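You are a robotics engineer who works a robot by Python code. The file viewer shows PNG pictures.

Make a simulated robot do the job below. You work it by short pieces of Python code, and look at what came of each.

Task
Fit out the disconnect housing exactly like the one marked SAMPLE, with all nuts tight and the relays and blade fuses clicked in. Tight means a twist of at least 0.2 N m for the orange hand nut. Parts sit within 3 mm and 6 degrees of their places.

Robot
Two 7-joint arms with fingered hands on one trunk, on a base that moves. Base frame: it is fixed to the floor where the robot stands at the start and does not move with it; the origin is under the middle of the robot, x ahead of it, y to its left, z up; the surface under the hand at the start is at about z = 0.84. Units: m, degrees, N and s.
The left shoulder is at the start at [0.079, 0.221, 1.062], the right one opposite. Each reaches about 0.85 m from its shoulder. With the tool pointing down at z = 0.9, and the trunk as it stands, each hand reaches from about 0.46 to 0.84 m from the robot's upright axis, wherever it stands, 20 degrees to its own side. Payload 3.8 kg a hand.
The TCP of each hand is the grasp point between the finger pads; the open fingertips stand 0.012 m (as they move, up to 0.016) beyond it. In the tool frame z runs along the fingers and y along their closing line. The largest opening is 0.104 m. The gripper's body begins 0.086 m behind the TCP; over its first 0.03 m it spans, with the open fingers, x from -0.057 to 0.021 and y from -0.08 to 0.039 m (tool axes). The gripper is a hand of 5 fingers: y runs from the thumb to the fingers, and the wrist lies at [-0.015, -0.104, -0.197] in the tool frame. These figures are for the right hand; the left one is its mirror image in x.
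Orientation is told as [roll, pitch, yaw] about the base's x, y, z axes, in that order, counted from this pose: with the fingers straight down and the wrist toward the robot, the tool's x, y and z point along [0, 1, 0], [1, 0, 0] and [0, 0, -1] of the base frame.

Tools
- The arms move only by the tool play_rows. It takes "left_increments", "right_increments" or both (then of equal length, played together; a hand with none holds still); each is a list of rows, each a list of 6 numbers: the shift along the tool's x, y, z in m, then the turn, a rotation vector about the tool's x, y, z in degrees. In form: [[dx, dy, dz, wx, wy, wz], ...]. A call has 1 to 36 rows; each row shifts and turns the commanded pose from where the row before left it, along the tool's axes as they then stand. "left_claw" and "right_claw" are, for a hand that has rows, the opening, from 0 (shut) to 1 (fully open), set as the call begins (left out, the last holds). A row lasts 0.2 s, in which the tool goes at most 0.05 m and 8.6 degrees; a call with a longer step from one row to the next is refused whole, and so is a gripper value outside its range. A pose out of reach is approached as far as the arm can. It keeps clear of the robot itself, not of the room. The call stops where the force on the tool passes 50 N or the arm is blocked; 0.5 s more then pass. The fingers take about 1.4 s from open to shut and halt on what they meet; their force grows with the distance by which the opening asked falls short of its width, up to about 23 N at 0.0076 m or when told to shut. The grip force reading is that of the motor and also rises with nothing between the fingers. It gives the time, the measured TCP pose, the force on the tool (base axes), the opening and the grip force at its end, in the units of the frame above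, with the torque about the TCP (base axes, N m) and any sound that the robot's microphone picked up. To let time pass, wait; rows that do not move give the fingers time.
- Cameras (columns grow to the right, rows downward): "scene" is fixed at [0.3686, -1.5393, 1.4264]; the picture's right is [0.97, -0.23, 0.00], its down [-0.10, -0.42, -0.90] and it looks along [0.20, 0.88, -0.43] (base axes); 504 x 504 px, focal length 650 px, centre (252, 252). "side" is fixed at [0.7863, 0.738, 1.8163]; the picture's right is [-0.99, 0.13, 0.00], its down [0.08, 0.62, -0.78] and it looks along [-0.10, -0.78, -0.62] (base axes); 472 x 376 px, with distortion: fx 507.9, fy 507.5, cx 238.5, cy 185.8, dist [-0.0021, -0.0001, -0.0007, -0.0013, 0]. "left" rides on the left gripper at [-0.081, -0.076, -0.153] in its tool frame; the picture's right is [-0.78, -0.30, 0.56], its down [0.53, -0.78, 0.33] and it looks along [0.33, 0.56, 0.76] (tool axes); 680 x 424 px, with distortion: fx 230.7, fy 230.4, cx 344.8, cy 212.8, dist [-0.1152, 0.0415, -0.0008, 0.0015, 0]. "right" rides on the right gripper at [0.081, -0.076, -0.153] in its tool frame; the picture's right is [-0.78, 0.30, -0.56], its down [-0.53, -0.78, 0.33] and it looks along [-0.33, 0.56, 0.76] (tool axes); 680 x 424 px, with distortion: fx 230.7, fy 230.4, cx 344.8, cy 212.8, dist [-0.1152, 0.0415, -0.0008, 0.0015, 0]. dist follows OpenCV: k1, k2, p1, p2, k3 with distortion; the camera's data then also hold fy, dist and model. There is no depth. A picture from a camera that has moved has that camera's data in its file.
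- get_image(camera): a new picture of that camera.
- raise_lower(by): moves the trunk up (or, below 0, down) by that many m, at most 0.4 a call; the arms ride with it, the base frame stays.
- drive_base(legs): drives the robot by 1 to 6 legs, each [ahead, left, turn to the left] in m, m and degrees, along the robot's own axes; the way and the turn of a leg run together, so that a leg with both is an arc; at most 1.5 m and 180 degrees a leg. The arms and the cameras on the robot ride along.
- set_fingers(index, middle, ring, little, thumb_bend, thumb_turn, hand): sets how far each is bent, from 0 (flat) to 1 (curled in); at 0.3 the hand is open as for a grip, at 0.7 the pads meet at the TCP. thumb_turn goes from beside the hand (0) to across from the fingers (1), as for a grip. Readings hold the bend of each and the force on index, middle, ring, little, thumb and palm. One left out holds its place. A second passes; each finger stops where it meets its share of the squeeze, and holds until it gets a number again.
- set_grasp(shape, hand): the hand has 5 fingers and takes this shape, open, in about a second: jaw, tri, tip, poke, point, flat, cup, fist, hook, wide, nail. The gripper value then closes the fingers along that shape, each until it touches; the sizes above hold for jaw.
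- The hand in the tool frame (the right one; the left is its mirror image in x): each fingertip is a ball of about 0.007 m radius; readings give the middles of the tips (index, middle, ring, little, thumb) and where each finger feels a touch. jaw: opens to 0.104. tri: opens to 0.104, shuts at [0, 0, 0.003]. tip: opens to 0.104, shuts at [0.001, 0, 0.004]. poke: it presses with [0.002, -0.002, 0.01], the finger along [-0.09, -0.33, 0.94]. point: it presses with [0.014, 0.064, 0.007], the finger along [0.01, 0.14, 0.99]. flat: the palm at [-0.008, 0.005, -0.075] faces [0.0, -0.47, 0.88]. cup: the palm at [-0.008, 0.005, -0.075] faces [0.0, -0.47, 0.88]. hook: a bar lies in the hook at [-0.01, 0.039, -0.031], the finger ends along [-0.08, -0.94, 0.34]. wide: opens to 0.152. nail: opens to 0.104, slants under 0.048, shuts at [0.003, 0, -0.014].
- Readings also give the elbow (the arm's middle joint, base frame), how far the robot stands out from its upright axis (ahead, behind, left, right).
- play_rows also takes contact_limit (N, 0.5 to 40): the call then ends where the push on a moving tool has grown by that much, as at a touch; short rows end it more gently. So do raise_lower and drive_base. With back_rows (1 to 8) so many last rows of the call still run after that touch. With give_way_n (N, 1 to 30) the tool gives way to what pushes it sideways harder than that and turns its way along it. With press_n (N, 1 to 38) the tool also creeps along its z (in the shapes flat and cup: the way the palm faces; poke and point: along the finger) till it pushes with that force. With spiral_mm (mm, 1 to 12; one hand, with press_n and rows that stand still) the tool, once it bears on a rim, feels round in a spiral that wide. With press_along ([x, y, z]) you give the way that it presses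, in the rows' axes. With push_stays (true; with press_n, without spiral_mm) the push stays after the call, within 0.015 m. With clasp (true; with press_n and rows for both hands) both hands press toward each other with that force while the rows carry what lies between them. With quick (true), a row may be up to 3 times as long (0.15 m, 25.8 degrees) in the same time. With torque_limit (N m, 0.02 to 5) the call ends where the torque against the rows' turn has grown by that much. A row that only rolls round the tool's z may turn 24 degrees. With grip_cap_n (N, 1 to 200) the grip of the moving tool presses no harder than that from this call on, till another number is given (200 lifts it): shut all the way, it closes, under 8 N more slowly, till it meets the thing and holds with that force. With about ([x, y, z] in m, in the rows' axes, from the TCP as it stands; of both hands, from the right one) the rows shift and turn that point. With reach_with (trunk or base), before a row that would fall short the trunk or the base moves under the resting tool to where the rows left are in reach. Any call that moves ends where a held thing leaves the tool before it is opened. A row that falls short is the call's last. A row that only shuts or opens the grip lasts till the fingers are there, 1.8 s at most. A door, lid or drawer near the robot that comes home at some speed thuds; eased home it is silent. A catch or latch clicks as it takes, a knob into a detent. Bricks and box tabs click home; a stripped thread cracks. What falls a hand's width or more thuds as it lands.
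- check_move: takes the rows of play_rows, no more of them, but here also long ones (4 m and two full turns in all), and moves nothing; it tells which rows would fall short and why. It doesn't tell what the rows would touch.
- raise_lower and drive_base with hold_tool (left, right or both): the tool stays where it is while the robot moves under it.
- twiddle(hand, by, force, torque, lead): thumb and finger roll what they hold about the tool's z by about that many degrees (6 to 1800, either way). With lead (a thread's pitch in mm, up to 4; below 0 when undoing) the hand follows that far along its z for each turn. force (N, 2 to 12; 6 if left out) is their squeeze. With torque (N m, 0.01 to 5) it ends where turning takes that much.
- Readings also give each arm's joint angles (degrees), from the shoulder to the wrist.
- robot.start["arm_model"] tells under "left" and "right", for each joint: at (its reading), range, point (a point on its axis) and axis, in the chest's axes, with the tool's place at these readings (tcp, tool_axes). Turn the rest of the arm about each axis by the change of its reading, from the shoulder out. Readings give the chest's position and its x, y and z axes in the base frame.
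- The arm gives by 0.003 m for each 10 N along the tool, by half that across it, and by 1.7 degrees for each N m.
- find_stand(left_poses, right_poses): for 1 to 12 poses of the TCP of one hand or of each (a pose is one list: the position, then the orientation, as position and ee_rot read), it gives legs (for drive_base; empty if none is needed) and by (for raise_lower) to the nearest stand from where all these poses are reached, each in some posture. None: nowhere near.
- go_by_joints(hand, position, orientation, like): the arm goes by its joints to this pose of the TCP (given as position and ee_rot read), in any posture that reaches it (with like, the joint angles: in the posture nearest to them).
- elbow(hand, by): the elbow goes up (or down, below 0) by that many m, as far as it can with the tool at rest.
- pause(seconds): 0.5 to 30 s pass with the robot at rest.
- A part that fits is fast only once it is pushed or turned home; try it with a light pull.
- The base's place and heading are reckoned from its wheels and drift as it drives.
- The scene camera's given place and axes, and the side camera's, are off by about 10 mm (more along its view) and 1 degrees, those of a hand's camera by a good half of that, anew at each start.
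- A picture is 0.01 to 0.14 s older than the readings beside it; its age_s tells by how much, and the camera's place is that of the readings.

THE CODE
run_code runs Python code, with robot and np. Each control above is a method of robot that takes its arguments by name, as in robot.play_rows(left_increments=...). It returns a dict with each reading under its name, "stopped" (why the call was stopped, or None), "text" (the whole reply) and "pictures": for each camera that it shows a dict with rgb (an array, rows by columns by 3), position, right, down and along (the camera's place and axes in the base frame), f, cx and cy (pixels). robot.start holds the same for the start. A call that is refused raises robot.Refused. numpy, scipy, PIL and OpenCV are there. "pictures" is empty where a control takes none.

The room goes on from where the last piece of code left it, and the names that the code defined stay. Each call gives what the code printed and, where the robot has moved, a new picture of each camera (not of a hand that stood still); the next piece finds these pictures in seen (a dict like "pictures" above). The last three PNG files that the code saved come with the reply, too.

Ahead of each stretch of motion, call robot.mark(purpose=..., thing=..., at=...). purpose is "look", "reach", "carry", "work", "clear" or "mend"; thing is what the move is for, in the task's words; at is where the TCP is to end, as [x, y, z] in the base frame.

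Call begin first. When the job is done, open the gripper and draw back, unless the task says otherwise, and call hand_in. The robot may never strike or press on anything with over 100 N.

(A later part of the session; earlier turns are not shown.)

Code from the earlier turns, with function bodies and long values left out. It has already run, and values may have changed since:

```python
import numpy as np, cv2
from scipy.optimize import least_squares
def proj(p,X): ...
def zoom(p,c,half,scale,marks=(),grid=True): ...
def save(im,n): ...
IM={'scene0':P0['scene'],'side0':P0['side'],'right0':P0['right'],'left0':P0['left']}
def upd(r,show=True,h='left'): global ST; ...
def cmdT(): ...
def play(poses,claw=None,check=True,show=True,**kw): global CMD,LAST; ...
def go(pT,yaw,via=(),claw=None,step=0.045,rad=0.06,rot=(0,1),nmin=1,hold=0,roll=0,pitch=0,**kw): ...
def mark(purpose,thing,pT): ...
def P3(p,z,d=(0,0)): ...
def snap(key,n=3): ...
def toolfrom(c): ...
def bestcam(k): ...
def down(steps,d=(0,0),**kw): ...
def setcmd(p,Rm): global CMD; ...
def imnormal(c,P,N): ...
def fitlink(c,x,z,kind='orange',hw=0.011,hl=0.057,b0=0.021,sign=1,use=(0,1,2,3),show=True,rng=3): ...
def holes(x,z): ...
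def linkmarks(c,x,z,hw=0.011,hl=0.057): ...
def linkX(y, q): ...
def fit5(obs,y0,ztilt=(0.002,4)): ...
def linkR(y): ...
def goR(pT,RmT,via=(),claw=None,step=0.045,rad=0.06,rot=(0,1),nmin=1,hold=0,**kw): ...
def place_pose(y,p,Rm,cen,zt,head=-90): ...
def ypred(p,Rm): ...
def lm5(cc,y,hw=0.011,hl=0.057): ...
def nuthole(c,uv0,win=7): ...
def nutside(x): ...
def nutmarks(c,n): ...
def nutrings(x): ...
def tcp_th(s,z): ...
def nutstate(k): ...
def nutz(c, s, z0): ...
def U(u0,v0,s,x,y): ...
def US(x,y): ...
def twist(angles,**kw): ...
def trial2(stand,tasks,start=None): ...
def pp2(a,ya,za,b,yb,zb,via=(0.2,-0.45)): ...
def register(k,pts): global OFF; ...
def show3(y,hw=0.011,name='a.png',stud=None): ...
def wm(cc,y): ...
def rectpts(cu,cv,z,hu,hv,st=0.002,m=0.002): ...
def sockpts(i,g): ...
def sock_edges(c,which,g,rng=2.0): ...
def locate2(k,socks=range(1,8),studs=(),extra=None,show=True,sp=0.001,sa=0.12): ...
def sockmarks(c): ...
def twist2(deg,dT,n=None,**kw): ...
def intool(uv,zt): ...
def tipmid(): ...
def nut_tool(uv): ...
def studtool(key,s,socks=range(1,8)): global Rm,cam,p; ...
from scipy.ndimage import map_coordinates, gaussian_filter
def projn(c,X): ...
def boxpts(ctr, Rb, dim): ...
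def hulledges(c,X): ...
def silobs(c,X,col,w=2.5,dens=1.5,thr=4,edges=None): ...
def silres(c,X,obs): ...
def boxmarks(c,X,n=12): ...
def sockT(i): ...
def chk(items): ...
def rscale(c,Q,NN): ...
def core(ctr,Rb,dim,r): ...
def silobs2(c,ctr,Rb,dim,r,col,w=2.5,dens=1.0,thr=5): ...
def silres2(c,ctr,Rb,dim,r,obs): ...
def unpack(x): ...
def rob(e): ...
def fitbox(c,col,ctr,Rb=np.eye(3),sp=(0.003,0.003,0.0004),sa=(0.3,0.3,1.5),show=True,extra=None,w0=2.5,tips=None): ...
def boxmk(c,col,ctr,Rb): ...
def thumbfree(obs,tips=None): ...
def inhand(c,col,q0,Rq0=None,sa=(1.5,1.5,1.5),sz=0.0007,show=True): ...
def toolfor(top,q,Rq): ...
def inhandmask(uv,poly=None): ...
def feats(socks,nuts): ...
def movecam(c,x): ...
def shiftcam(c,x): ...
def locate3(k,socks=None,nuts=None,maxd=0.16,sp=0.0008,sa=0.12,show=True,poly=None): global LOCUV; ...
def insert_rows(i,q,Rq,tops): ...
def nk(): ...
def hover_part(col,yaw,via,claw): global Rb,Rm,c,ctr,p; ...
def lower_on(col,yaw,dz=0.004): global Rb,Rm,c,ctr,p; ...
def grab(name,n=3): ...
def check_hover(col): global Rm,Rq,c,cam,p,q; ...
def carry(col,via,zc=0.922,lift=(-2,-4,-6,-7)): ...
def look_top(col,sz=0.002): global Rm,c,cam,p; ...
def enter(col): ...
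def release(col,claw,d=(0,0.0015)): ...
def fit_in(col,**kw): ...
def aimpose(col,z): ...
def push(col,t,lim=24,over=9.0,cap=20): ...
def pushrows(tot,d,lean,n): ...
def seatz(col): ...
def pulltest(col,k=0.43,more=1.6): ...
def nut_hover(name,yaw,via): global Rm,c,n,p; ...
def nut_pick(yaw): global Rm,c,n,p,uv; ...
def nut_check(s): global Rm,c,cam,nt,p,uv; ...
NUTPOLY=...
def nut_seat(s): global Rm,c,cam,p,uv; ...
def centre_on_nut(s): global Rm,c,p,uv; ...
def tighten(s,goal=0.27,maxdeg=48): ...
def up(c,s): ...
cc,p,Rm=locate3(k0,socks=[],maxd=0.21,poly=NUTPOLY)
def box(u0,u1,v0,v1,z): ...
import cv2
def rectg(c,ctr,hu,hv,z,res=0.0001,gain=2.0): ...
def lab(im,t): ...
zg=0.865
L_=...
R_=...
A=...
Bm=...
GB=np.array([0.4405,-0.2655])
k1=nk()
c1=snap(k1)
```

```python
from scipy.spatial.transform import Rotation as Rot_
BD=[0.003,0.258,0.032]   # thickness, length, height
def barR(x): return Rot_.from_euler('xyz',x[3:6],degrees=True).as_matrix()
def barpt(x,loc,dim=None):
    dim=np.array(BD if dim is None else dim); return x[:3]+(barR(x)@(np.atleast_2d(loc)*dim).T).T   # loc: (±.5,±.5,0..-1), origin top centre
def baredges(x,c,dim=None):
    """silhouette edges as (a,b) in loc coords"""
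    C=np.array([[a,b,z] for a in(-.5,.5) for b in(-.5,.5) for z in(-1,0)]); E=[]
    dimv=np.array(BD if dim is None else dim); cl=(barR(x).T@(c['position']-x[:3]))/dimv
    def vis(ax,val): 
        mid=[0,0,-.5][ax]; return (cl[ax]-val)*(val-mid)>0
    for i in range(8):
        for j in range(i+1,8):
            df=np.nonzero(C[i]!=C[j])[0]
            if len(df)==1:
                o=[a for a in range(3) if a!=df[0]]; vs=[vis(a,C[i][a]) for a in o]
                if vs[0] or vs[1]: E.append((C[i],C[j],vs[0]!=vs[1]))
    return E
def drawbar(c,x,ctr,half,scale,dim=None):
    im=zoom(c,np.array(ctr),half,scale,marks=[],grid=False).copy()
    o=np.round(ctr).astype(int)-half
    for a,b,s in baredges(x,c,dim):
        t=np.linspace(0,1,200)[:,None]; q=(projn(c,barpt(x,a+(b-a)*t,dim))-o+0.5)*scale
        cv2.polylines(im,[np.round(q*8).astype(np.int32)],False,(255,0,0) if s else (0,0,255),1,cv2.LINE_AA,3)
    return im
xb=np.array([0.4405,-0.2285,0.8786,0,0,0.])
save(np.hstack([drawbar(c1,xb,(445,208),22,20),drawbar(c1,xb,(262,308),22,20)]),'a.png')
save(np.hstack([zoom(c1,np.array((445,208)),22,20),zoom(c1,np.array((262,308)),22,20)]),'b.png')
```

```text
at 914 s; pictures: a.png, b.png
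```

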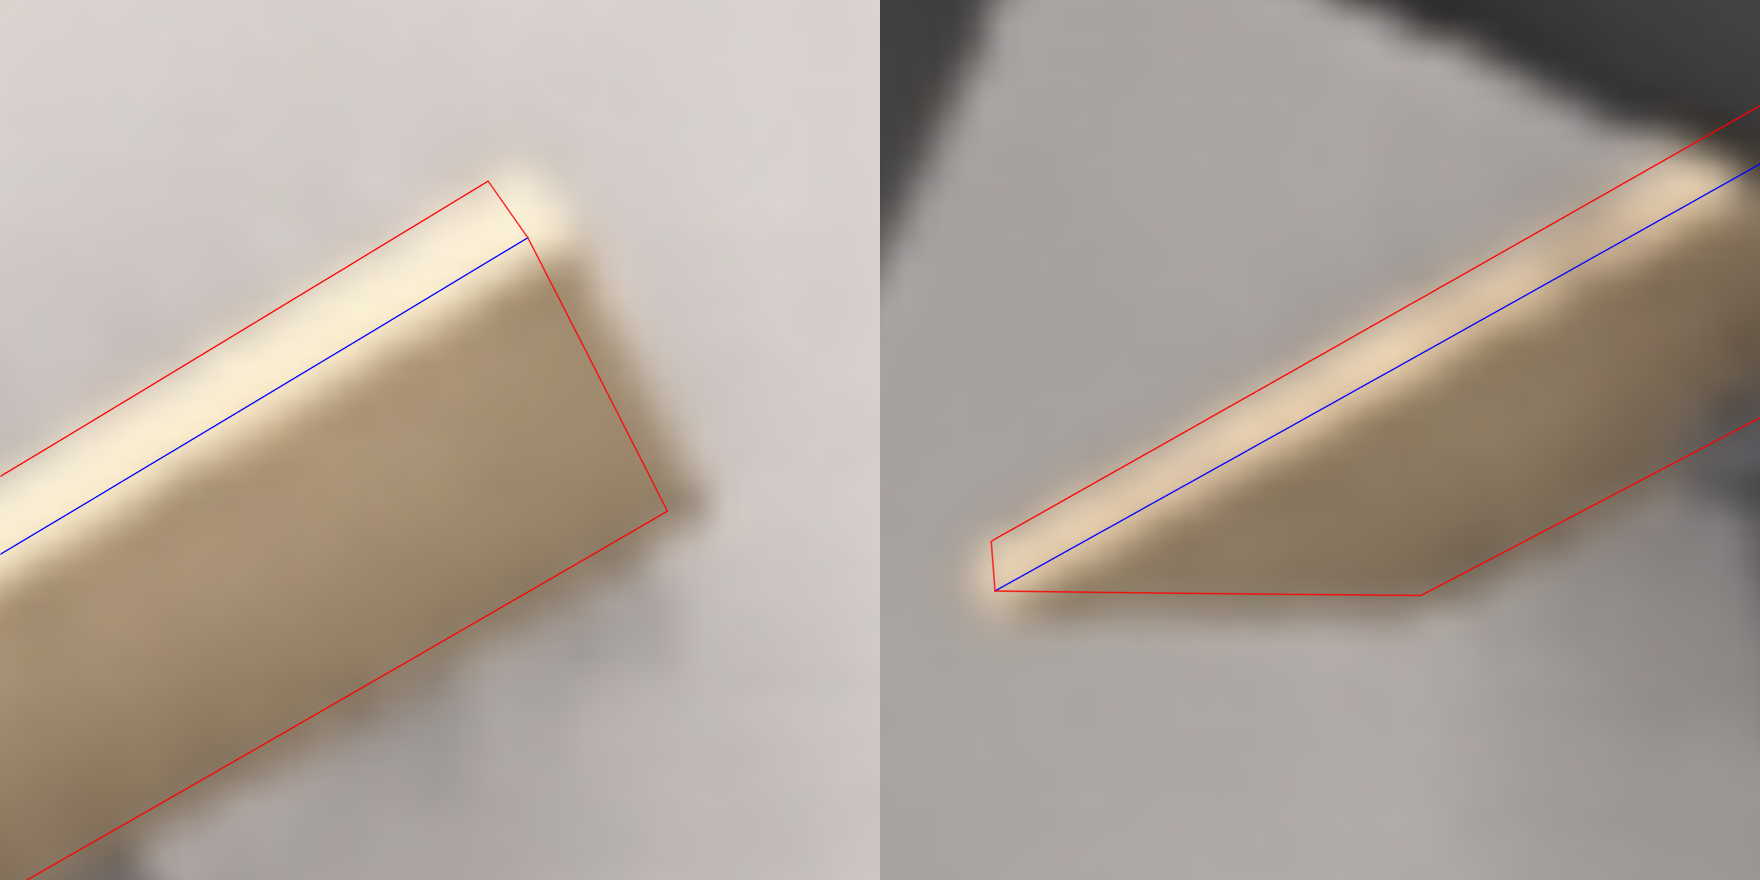

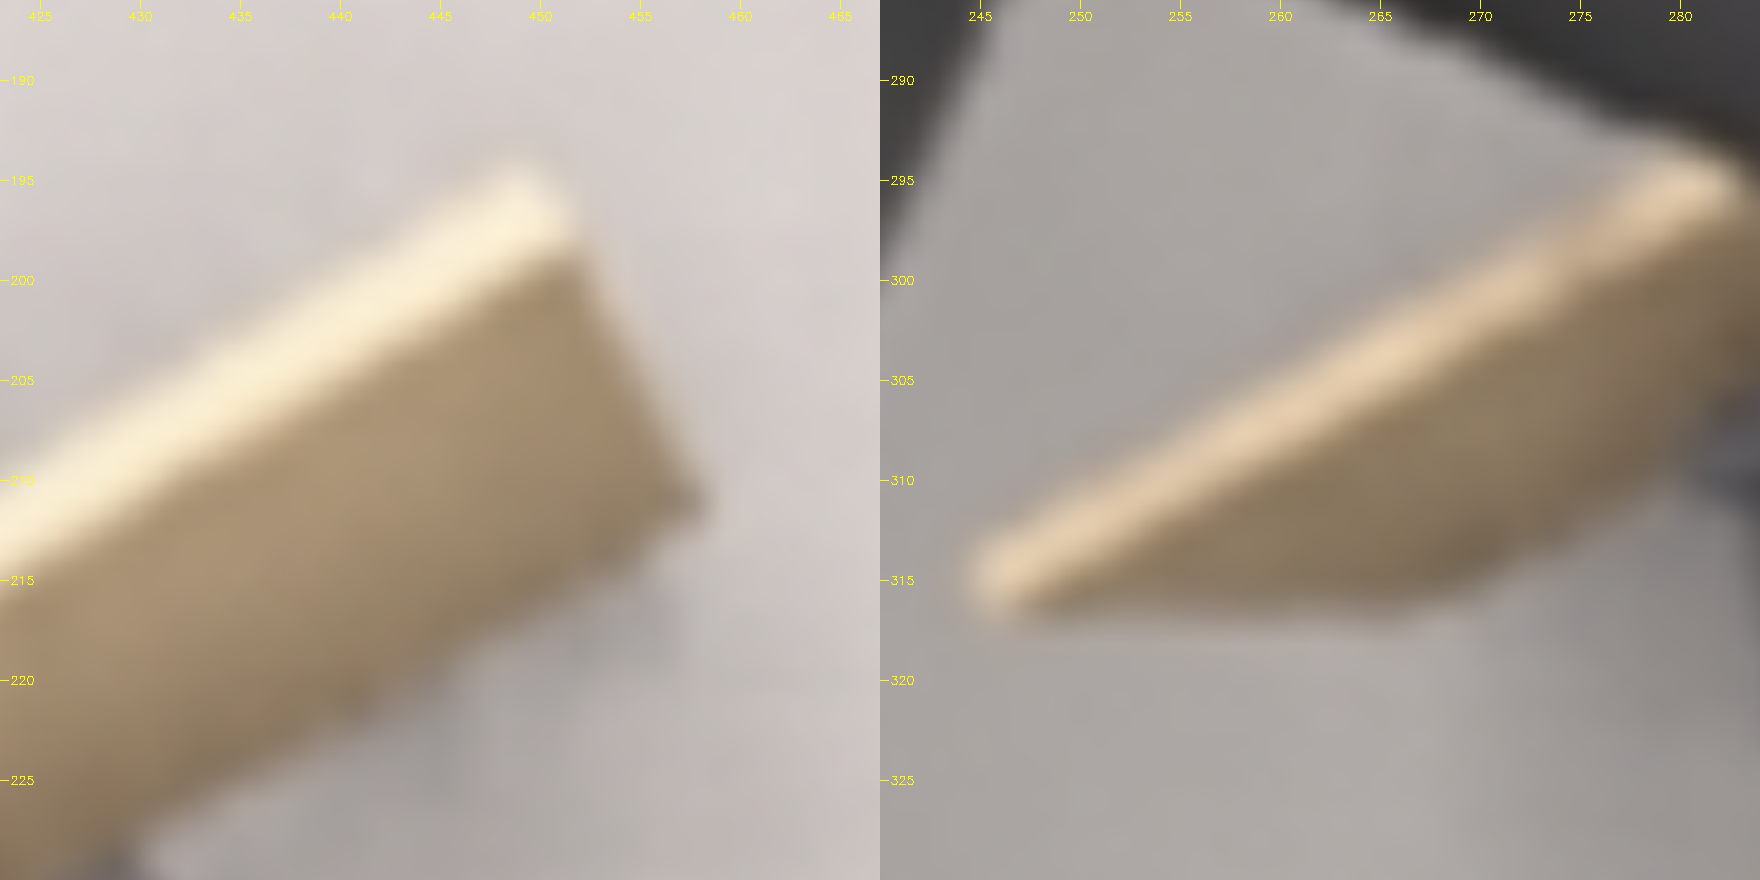

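```python
def barobs(c,x,dim=None,w=3.0,thr=5,poly=None,inner=True,spacing=2.0,lim=None):
    img=c['rgb'].astype(float); Lm=img.mean(2)
    # 'tan' signal, normalised so that bright top and dark face count alike
    Os=(img[...,0]+img[...,1])/2-img[...,2]
    O=[]
    for a,b,sil in baredges(x,c,dim):
        if not sil and not inner: continue
        qa=projn(c,barpt(x,a+(b-a)*np.linspace(0,1,30)[:,None],dim)); n=int(min(np.linalg.norm(np.diff(qa,axis=0),axis=1).sum(),600)/spacing)
        if n<2: continue
        ts=(np.arange(n)+.5)/n
        for t in ts:
            loc=a+(b-a)*t; X=barpt(x,loc,dim)[0]
            if (X-c['position'])@c['along']<0.03: continue
            if lim is not None and not lim(loc): continue
            q=projn(c,np.array([X,barpt(x,loc+(b-a)*1e-3,dim)[0],barpt(x,np.array([0,np.clip(loc[1],-.45,.45),-.5]),dim)[0]]))
            if not(6<q[0,0]<673 and 6<q[0,1]<417) or (poly is not None and inhandmask(q[0],poly)): continue
            tg=q[1]-q[0]; tg/=np.linalg.norm(tg); nn=np.array([tg[1],-tg[0]])
            if nn@(q[2]-q[0])>0: nn=-nn    # outward
            s=np.arange(-w-1,w+1.01,0.1); pts=q[0]+s[:,None]*nn
            f_=lambda S:np.mean([map_coordinates(S,[pts[:,1]+kk*tg[1],pts[:,0]+kk*tg[0]],order=1) for kk in(-.6,0,.6)],0)
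            vo=f_(Os)
            if sil: v=vo; g=-(v[20:]-v[:-20])/2; T=thr
            else:
                v=f_(Lm); g=(v[20:]-v[:-20])/2; T=8
                if abs(a[2]-b[2])>0: g=np.abs(g)
            ss=s[10:-10]; i=np.argmax(g)
            if g[i]<T or i==0 or i==len(g)-1 or vo[max(i-5,0)]<12: continue
            m=(np.abs(ss-ss[i])<1.0); ww=np.clip(g[m]-0.6*g[i],0,None)
            O.append((loc,q[0]+nn*(ss[m]*ww).sum()/ww.sum(),nn,sil))
    return O
def barres(c,x,O,dim=None):
    if not O: return np.zeros(0)
    loc=np.array([o[0] for o in O]); return ((projn(c,barpt(x,loc,dim))-np.array([o[1] for o in O]))*np.array([o[2] for o in O])).sum(1)
THUMB=[(0,150),(270,150),(330,180),(358,222),(335,245),(366,265),(358,290),(312,310),(280,296),(215,330),(200,424),(0,424)]
def inpoly(q,poly): return cv2.pointPolygonTest(np.array(poly,np.float32),(float(q[0]),float(q[1])),False)>=0
keys=['leftB1','leftB2','leftB7','leftB8','leftB19','leftB20','leftB22','leftB60','leftB78','leftC0',k1]
cams=[bestcam(k) for k in keys]
y=np.r_[xb,BD,np.zeros(6*len(keys))]
nohold=lambda loc: not(loc[2]<-0.9 and abs(loc[1])<0.40 and loc[0]<2)
for it in range(4):
    OB=[]
    for i,c in enumerate(cams):
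        cs_=shiftcam(c,y[9+6*i:15+6*i]); OB.append([o for o in barobs(cs_,y[:6],y[6:9],w=3.5 if it==0 else 1.6,lim=nohold) if not inpoly(o[1],THUMB)])
    def F_(y):
        R=[]
        for i,c in enumerate(cams):
            s=y[9+6*i:15+6*i]; R+= [rob(barres(shiftcam(c,s),y[:6],OB[i],y[6:9])/0.6)*0.5, s[:3]/0.001, s[3:]/0.15]
        return np.concatenate(R)
    s_=least_squares(F_,y,x_scale=np.r_[[1e-3]*3,[.2]*3,[1e-3]*3,([1e-3]*3+[.2]*3)*len(keys)]); y=s_.x
    print(y[:3].round(4),y[3:6].round(2),(y[6:9]*1000).round(2),[len(o) for o in OB])
cov=np.linalg.inv(s_.jac.T@s_.jac); print('sd',(np.sqrt(np.diag(cov))[:9]*[1e3,1e3,1e3,1,1,1,1e3,1e3,1e3]).round(2))
for i,k in enumerate(keys): print(k,(y[9+6*i:12+6*i]*1000).round(1),y[12+6*i:15+6*i].round(2),np.median(np.abs(barres(shiftcam(cams[i],y[9+6*i:15+6*i]),y[:6],OB[i],y[6:9]))).round(2) if OB[i] else None)
cfit=shiftcam(cams[-1],y[-6:])
save(np.hstack([drawbar(cfit,y[:6],(445,208),22,20,y[6:9]),drawbar(cfit,y[:6],(262,308),22,20,y[6:9])]),'a.png')
```

```text
[ 0.4408 -0.2295  0.8795] [ 0.11 -0.38  0.06] [  3.72 259.04  32.74] [155, 131, 187, 138, 101, 88, 98, 98, 210, 185, 156]
[ 0.4409 -0.2295  0.8795] [ 0.03 -0.4  -0.06] [  3.9  259.48  32.64] [37, 115, 220, 151, 77, 121, 105, 97, 211, 186, 162]
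[ 0.4409 -0.2294  0.8794] [-0.06 -0.43 -0.13] [  3.93 259.76  32.58] [68, 119, 220, 214, 77, 82, 107, 97, 210, 186, 162]
[ 0.4409 -0.2293  0.8794] [-0.08 -0.42 -0.14] [  3.93 259.85  32.58] [80, 116, 220, 215, 77, 81, 107, 97, 210, 186, 162]
sd [0.38 0.87 0.73 0.18 0.26 0.07 0.1  1.48 0.33]
leftB1 [ 1.8 -0.  -0.1] [0.   0.   0.09] 0.17
leftB2 [ 1.7 -0.  -0.1] [0.01 0.01 0.15] 0.12
leftB7 [-0.8  0.1 -0.2] [-0.   -0.03  0.06] 0.2
leftB8 [-1.  -0.1  0.1] [-0.01  0.04  0.05] 0.2
leftB19 [-0.9  0.5  0.1] [ 0.   -0.01 -0.02] 0.13
leftB20 [-0.9  0.1 -0.2] [ 0.   -0.04  0.01] 0.11
leftB22 [-0.6  0.3 -0.1] [-0.02 -0.02  0.05] 0.11
leftB60 [-0.  -0.7 -0.2] [-0.01 -0.01 -0.02] 0.12
leftB78 [-0.4 -0.2 -0.1] [-0.01  0.02  0.01] 0.12
leftC0 [ 0.2 -0.7  0.2] [-0.06 -0.02 -0.05] 0.25
leftB143 [1.1 0.5 0.5] [ 0.06 -0.01 -0.1 ] 0.09
at 914 s; pictures: a.png
```

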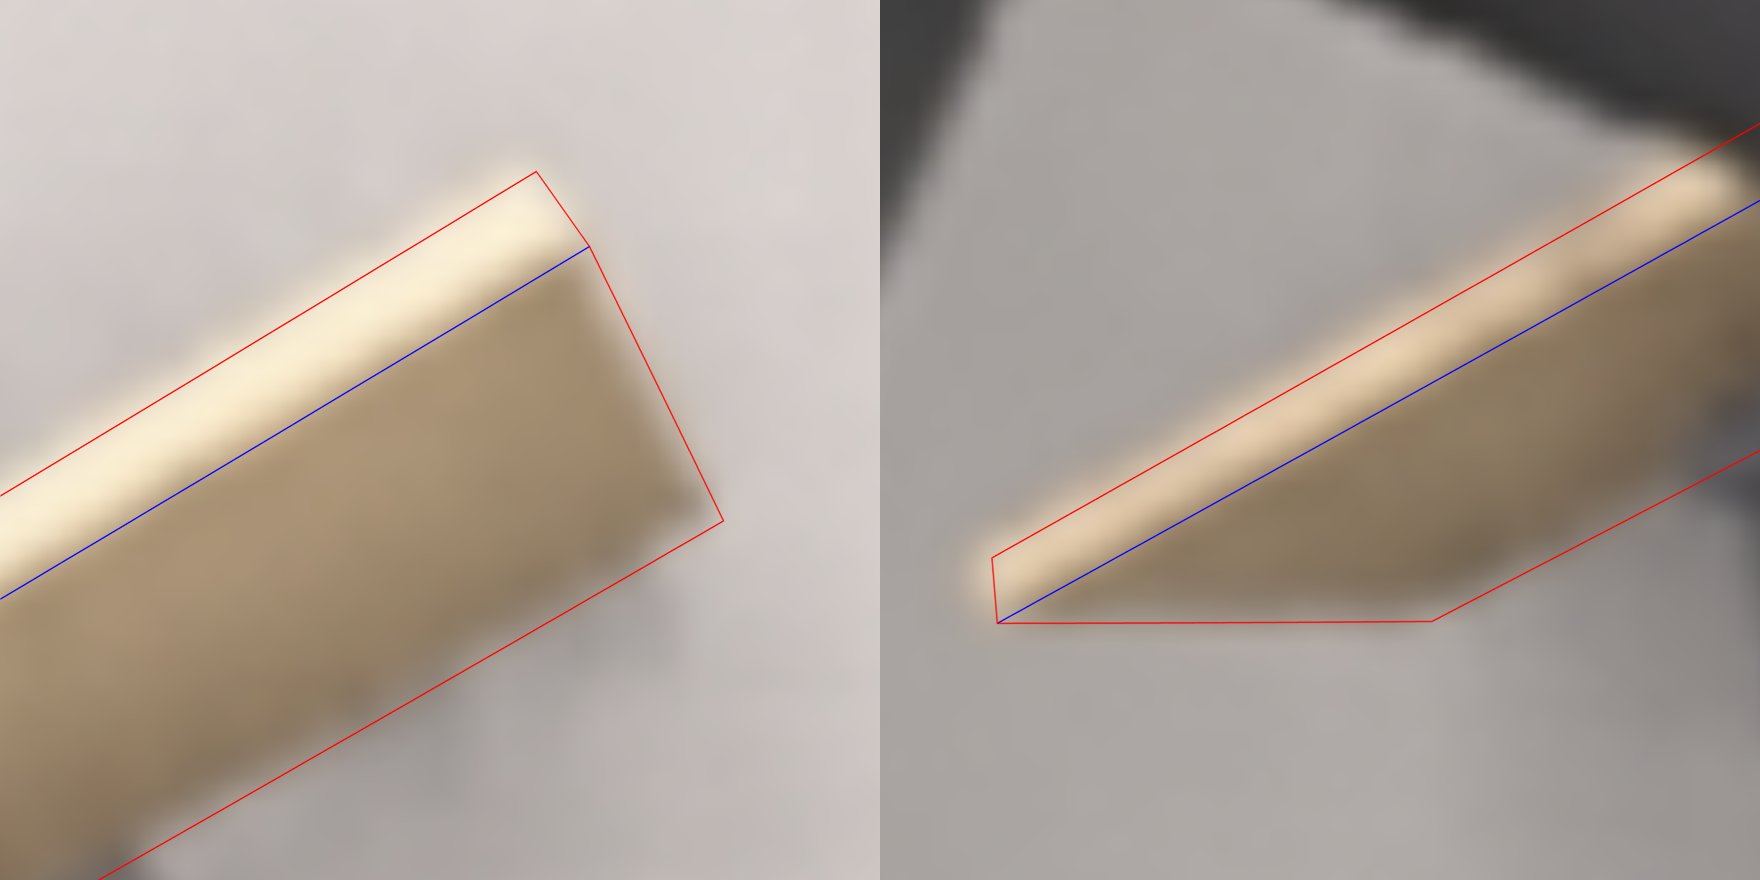

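```python
BD=list(y[6:9]); xb=y[:6].copy()
p,Rm=toolfrom(cfit)[:2]; print(p.round(4))
setcmd(p,Rm)
GB=np.array([0.4409,-0.2663])
mark('reach','barrier',P3(GB,0.877))
r=go(P3(GB,0.877),-0.1,claw=0.17,step=0.008,contact_limit=3)
k2=nk(); c2=snap(k2)
def fitbar(c,x0,poly=THUMB,lim=nohold,prior=(0.01,0.01,0.01,5,5,5),w0=3.5,show=True):
    x=np.array(x0,float); pr=np.array(prior,float)
    for it in range(4):
        O=[o for o in barobs(c,x,w=w0 if it==0 else (2.2 if it==1 else 1.5),lim=lim) if not inpoly(o[1],poly)]
        s_=least_squares(lambda z:np.r_[rob(barres(c,z,O)/0.6)*0.5,(z-x0)/pr],x,x_scale=[1e-3]*3+[.2]*3); x=s_.x
    if show:
        sd=np.sqrt(np.diag(np.linalg.inv(s_.jac.T@s_.jac)))*[1e3,1e3,1e3,1,1,1]
        print('bar',x[:3].round(4),x[3:].round(2),'n',len(O),'med',np.median(np.abs(barres(c,x,O))).round(2),'sd',sd.round(2))
    return x,O
x2,O2=fitbar(c2,xb,prior=(0.003,0.003,0.002,0.3,0.5,1))
p2,R2=toolfrom(c2)[:2]; print('tool',p2.round(4),'bar in tool mm',(R2.T@(x2[:3]-p2)*1000).round(1), LAST['left_fingertips'])
save(drawbar(c2,x2,(350,250),130,6),'a.png')
```

```text
[ 0.4401 -0.2651  0.9032]
t 916.0 stop: None | T [ 0.4398 -0.2655  0.8768] rpy [-0.   0.3  0.2] F [-0.5  0.   0.2] M [-0.01  0.04  0.  ] w 0.0155 g 0.1 ff [0.1, 0.1, 0.0, 0.1, 0.0, 0.0]
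    {"left joints allow a turn about the tool's z of": [20.0, -30.0]}
    meas-cmd mm [-1.1  0.8 -0.2] deg [0.05 0.3  0.31] elbow z 1.0676 q [105, 34, -90, 31, 77, -57, 23]
bar [ 0.4384 -0.2304  0.878 ] [-0.1  -0.37 -0.26] n 127 med 0.07 sd [0.58 0.31 1.21 0.28 0.39 0.17]
tool [ 0.4388 -0.2666  0.8765] bar in tool mm [36.3 -0.4 -1.5] [[-0.0094, 0.0165, 0.0037], [0.0089, 0.016, 0.004], [0.0252, -0.0066, -0.0548], [0.0373, -0.0084, -0.0618], [-0.0006, -0.0167, 0.0032]]
at 916 s; pictures: scene, left, side, a.png
```

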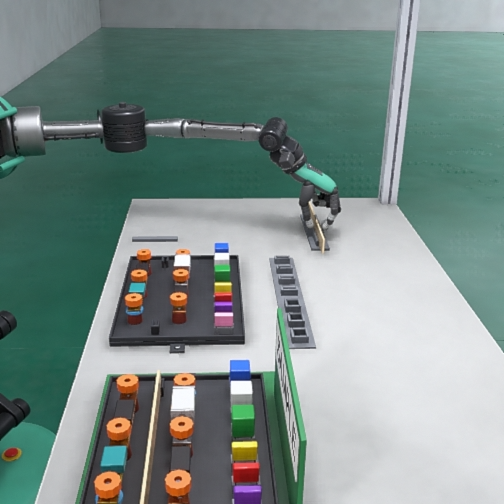

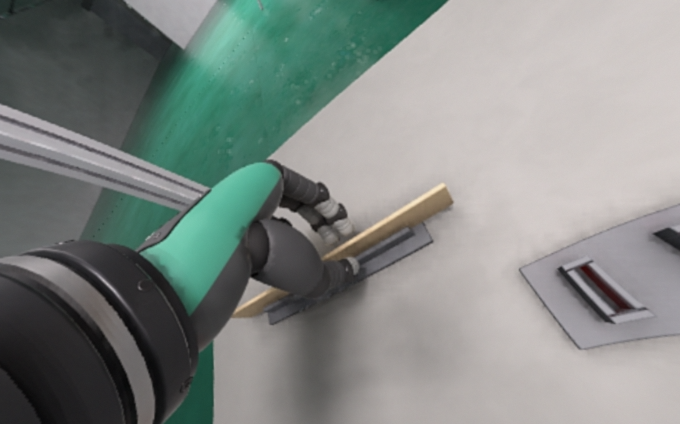

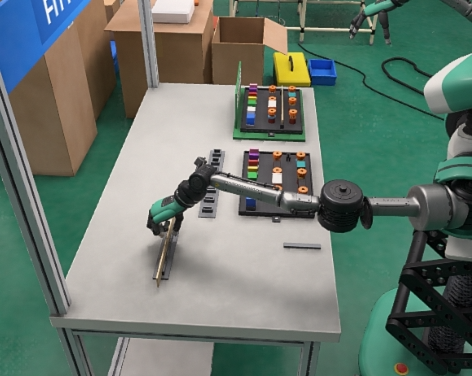

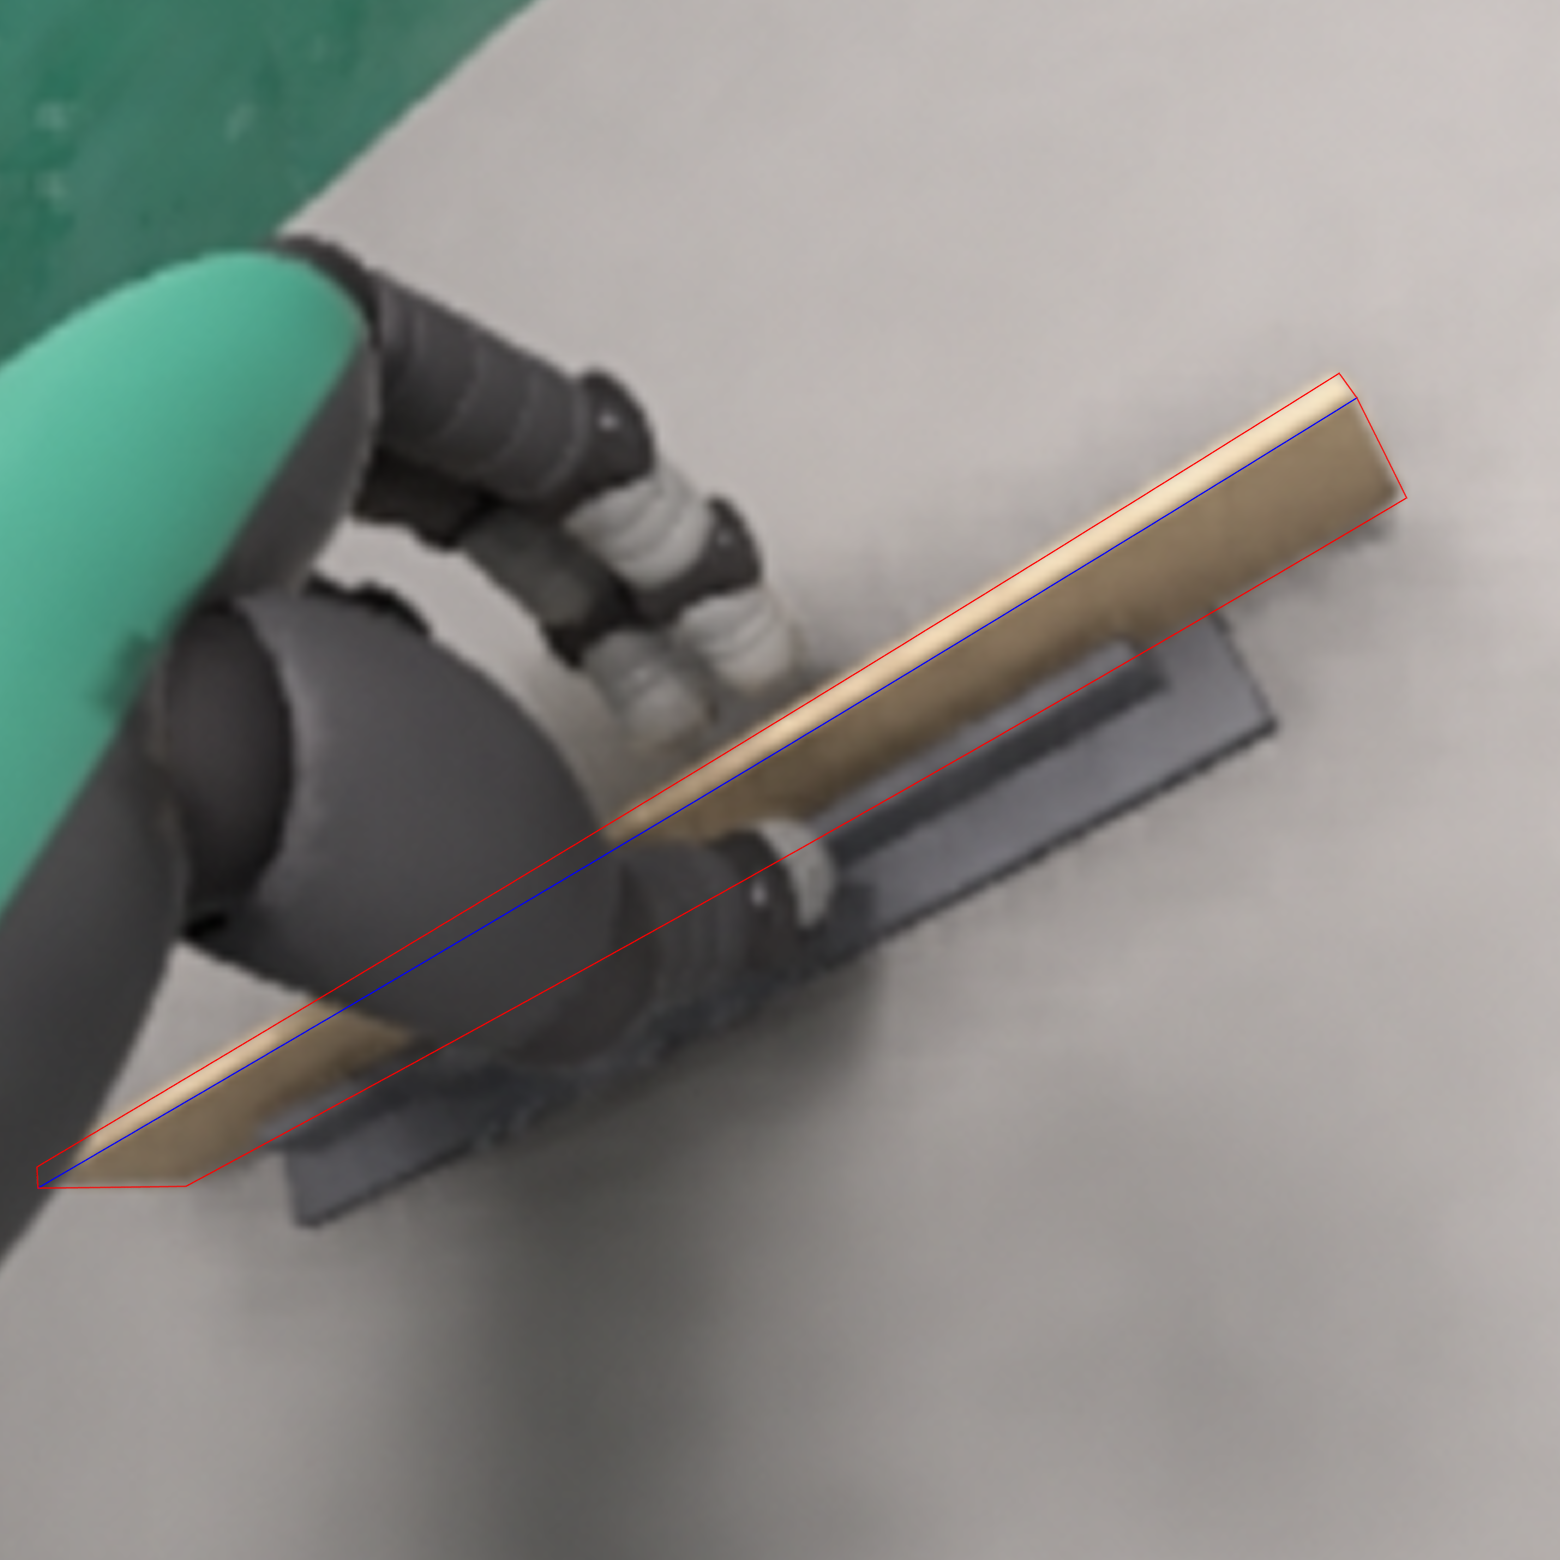

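```python
r=down([0.5,0,0],claw=0,grip_cap_n=16)
print(LAST['left_fingertips'],LAST.get('left_touch'))
k3=nk(); c3=snap(k3)
x3,O3=fitbar(c3,x2,prior=(0.003,0.003,0.002,0.3,1,1))
p3,R3=toolfrom(c3)[:2]; print('tool',p3.round(4),'bar in tool mm',(R3.T@(x3[:3]-p3)*1000).round(1))
save(drawbar(c3,x3,(350,250),130,6),'a.png')
```

```text
t 917.5 stop: None | T [ 0.4391 -0.2666  0.8764] rpy [0.1 0.3 0.2] F [ 0.4 -0.7  0.4] M [-0.    0.01  0.01] w 0.0 g 15.9 ff [7.9, 7.2, 0.0, 0.1, 15.4, 0.0]
    {'left_mean force': [-0.45, 0.33, -0.13], 'left_touch': [[-0.0089, 0.003, 0.0045], [0.009, 0.0032, 0.0032], None, None, [0.0006, -0.0009, 0.0028]], 'right_mean force': [-0.19, -0.48, -0.03], "left joints allow a turn about the tool's z of": [20.0, -20.0]}
    meas-cmd mm [-1.8 -0.3 -0.1] deg [0.15 0.28 0.31] elbow z 1.0674 q [105, 34, -90, 31, 77, -56, 23]
[[-0.0082, 0.0075, 0.0033], [0.0089, 0.0081, 0.0039], [0.0258, -0.007, -0.0608], [0.0363, -0.0068, -0.067], [-0.0003, -0.0056, 0.0035]] [[-0.0089, 0.003, 0.0045], [0.009, 0.0032, 0.0032], None, None, [0.0006, -0.0009, 0.0028]]
bar [ 0.4404 -0.2305  0.8777] [-0.14 -0.44 -0.1 ] n 39 med 0.12 sd [0.75 0.31 1.46 0.29 0.98 0.18]
tool [ 0.4407 -0.267   0.8751] bar in tool mm [36.5 -0.2 -2.5]
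at 917 s; pictures: scene, left, side, a.png
```

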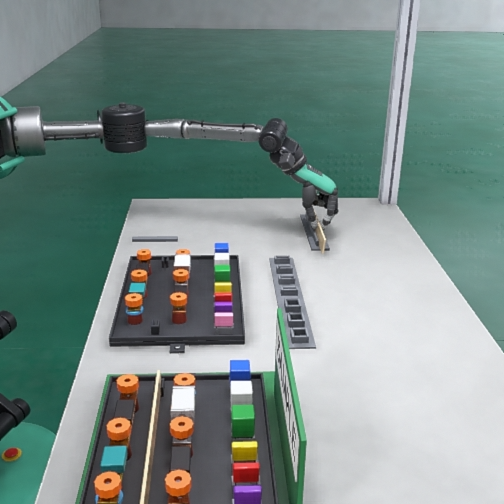

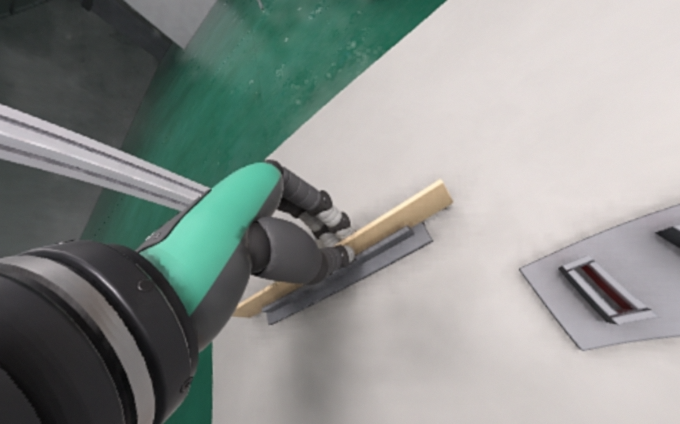

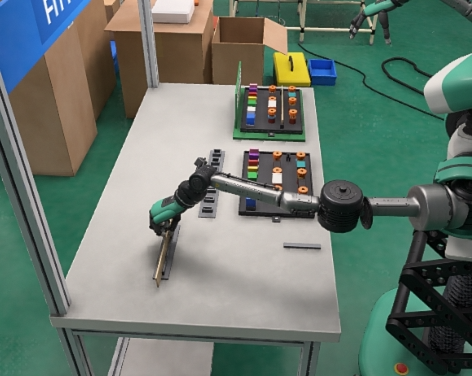

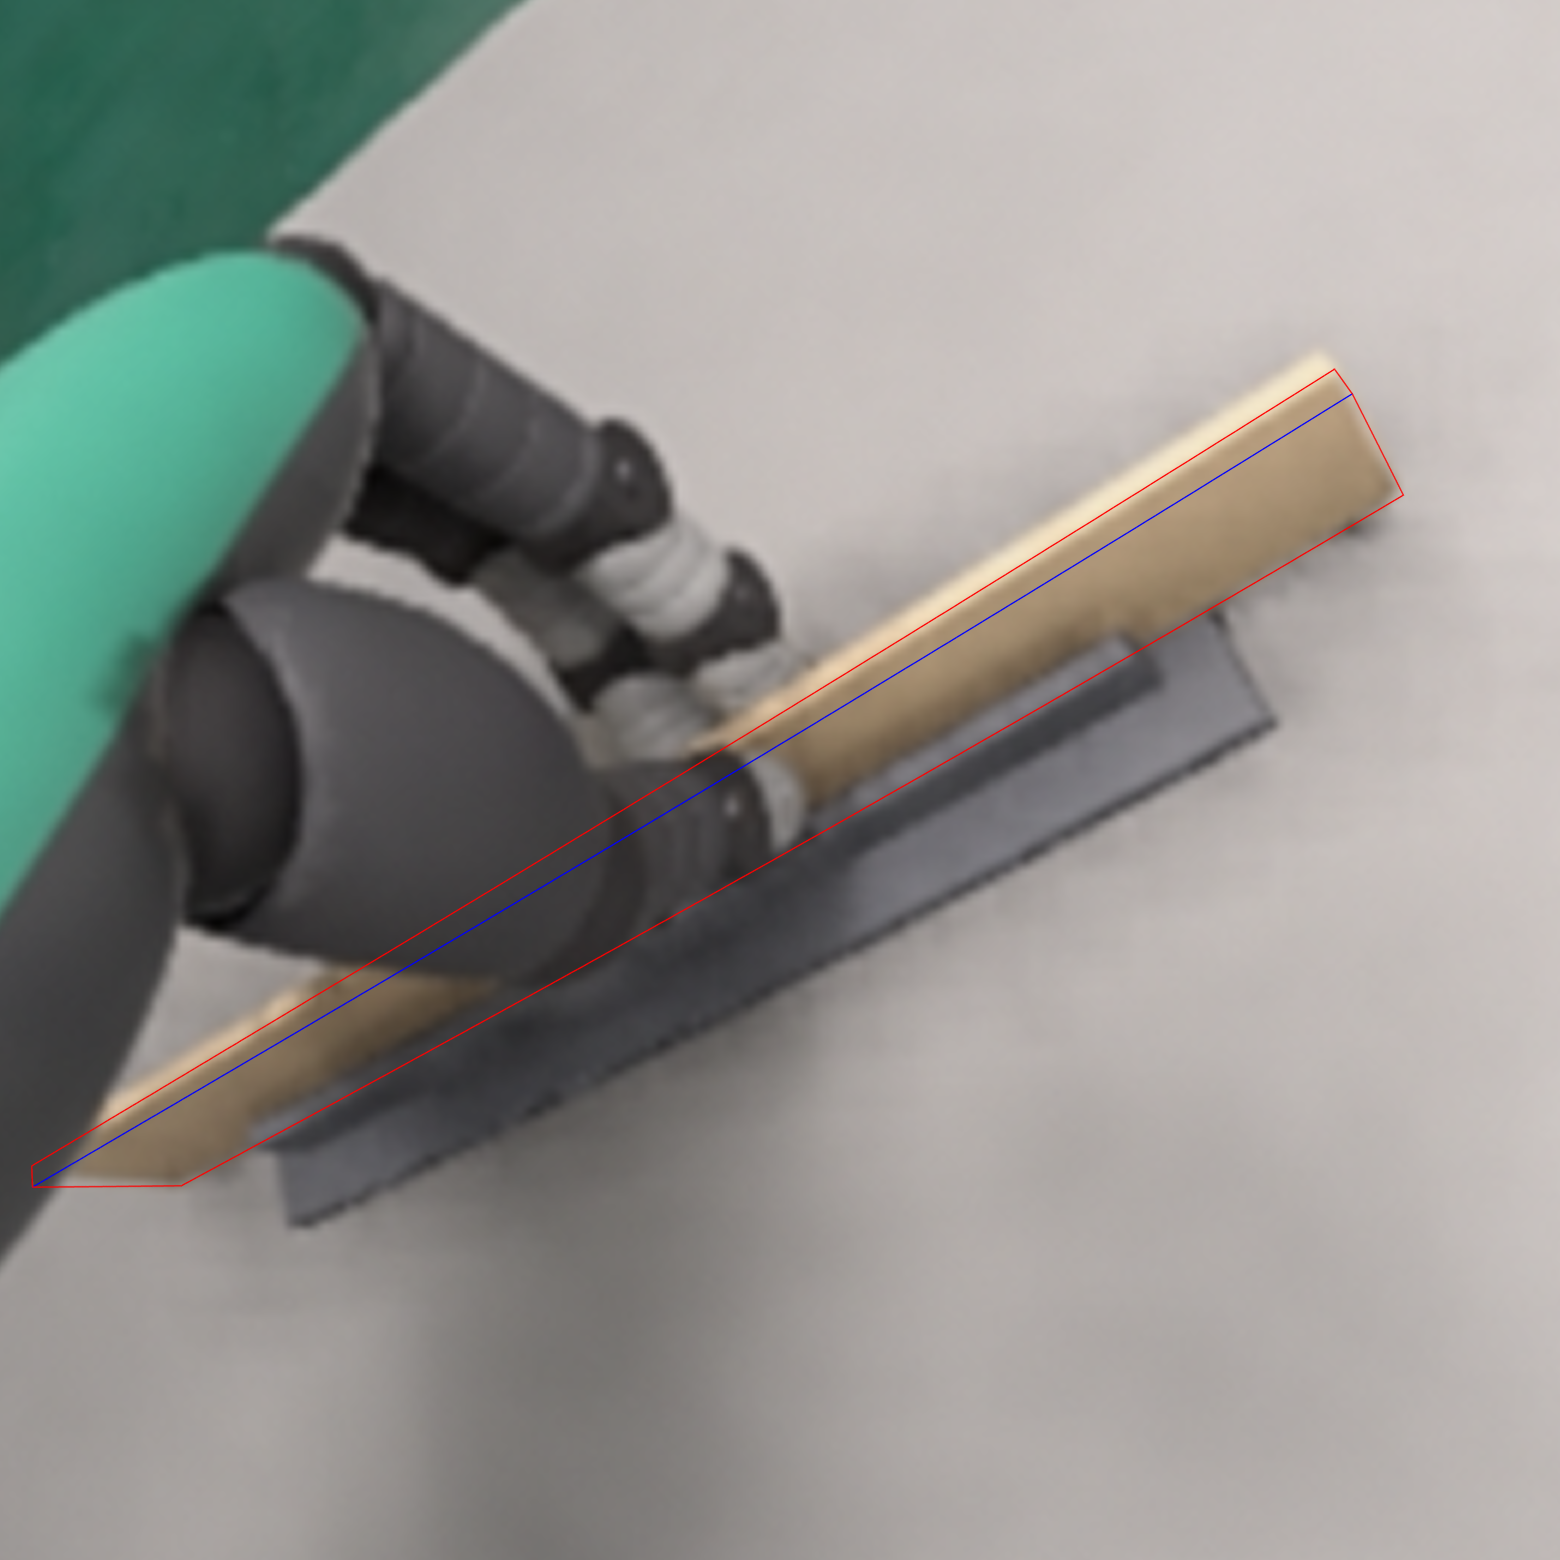

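```python
x3b=x3.copy(); x3b[0]+=0.003; x3b[4]=5
x3,O3=fitbar(c3,x3b,prior=(0.003,0.003,0.002,0.3,5,1))
print('bar in tool mm',(R3.T@(x3[:3]-p3)*1000).round(1))
mark('carry','barrier',P3((0.1125,-0.5745),0.881))
r=down([-3,-5,-8,-10,-10],contact_limit=5)
print(LAST['left_fingertips'],LAST.get('left_touch'))
k4=nk(); c4=snap(k4)
p4,R4=toolfrom(c4)[:2]
x4b=x3.copy(); x4b[:3]+=p4-p3
x4,O4=fitbar(c4,x4b,prior=(0.003,0.003,0.002,2,8,2),lim=None)
print('tool',p4.round(4),'bar in tool mm',(R4.T@(x4[:3]-p4)*1000).round(1))
save(drawbar(c4,x4,(350,250),130,6),'a.png')
```

```text
bar [ 0.4429 -0.2306  0.878 ] [-0.16  4.47 -0.06] n 131 med 0.11 sd [0.66 0.28 1.23 0.28 0.66 0.18]
bar in tool mm [36.4  2.3 -2.8]
t 919.4 stop: None | T [ 0.4417 -0.2653  0.9127] rpy [-0.   0.3  0.2] F [-0.7 -0.  -0.8] M [-0.03  0.   -0.02] w 0.0 g 15.9 ff [7.9, 7.4, 0.0, 0.0, 15.4, 0.1]
    {'left_touch': [[-0.0093, 0.0025, 0.004], [0.0089, 0.0035, 0.0026], None, None, [-0.0001, -0.0011, 0.0023]], "left joints allow a turn about the tool's z of": [10.0, -20.0]}
    meas-cmd mm [0.8 1.  0.2] deg [0.05 0.3  0.31] elbow z 1.0838 q [108, 33, -89, 28, 77, -60, 20]
[[-0.0097, 0.0078, 0.004], [0.0089, 0.0081, 0.0039], [0.0254, -0.0038, -0.066], [0.036, -0.0048, -0.0699], [-0.0003, -0.0056, 0.0035]] [[-0.0093, 0.0025, 0.004], [0.0089, 0.0035, 0.0026], None, None, [-0.0001, -0.0011, 0.0023]]
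bar [ 0.4427 -0.2278  0.9144] [-1.57  4.68 -0.63] n 177 med 0.11 sd [0.91 0.39 1.49 0.72 0.66 0.37]
tool [ 0.4406 -0.2643  0.9117] bar in tool mm [36.6  2.2 -2.6]
at 919 s; pictures: scene, left, side, a.png
```

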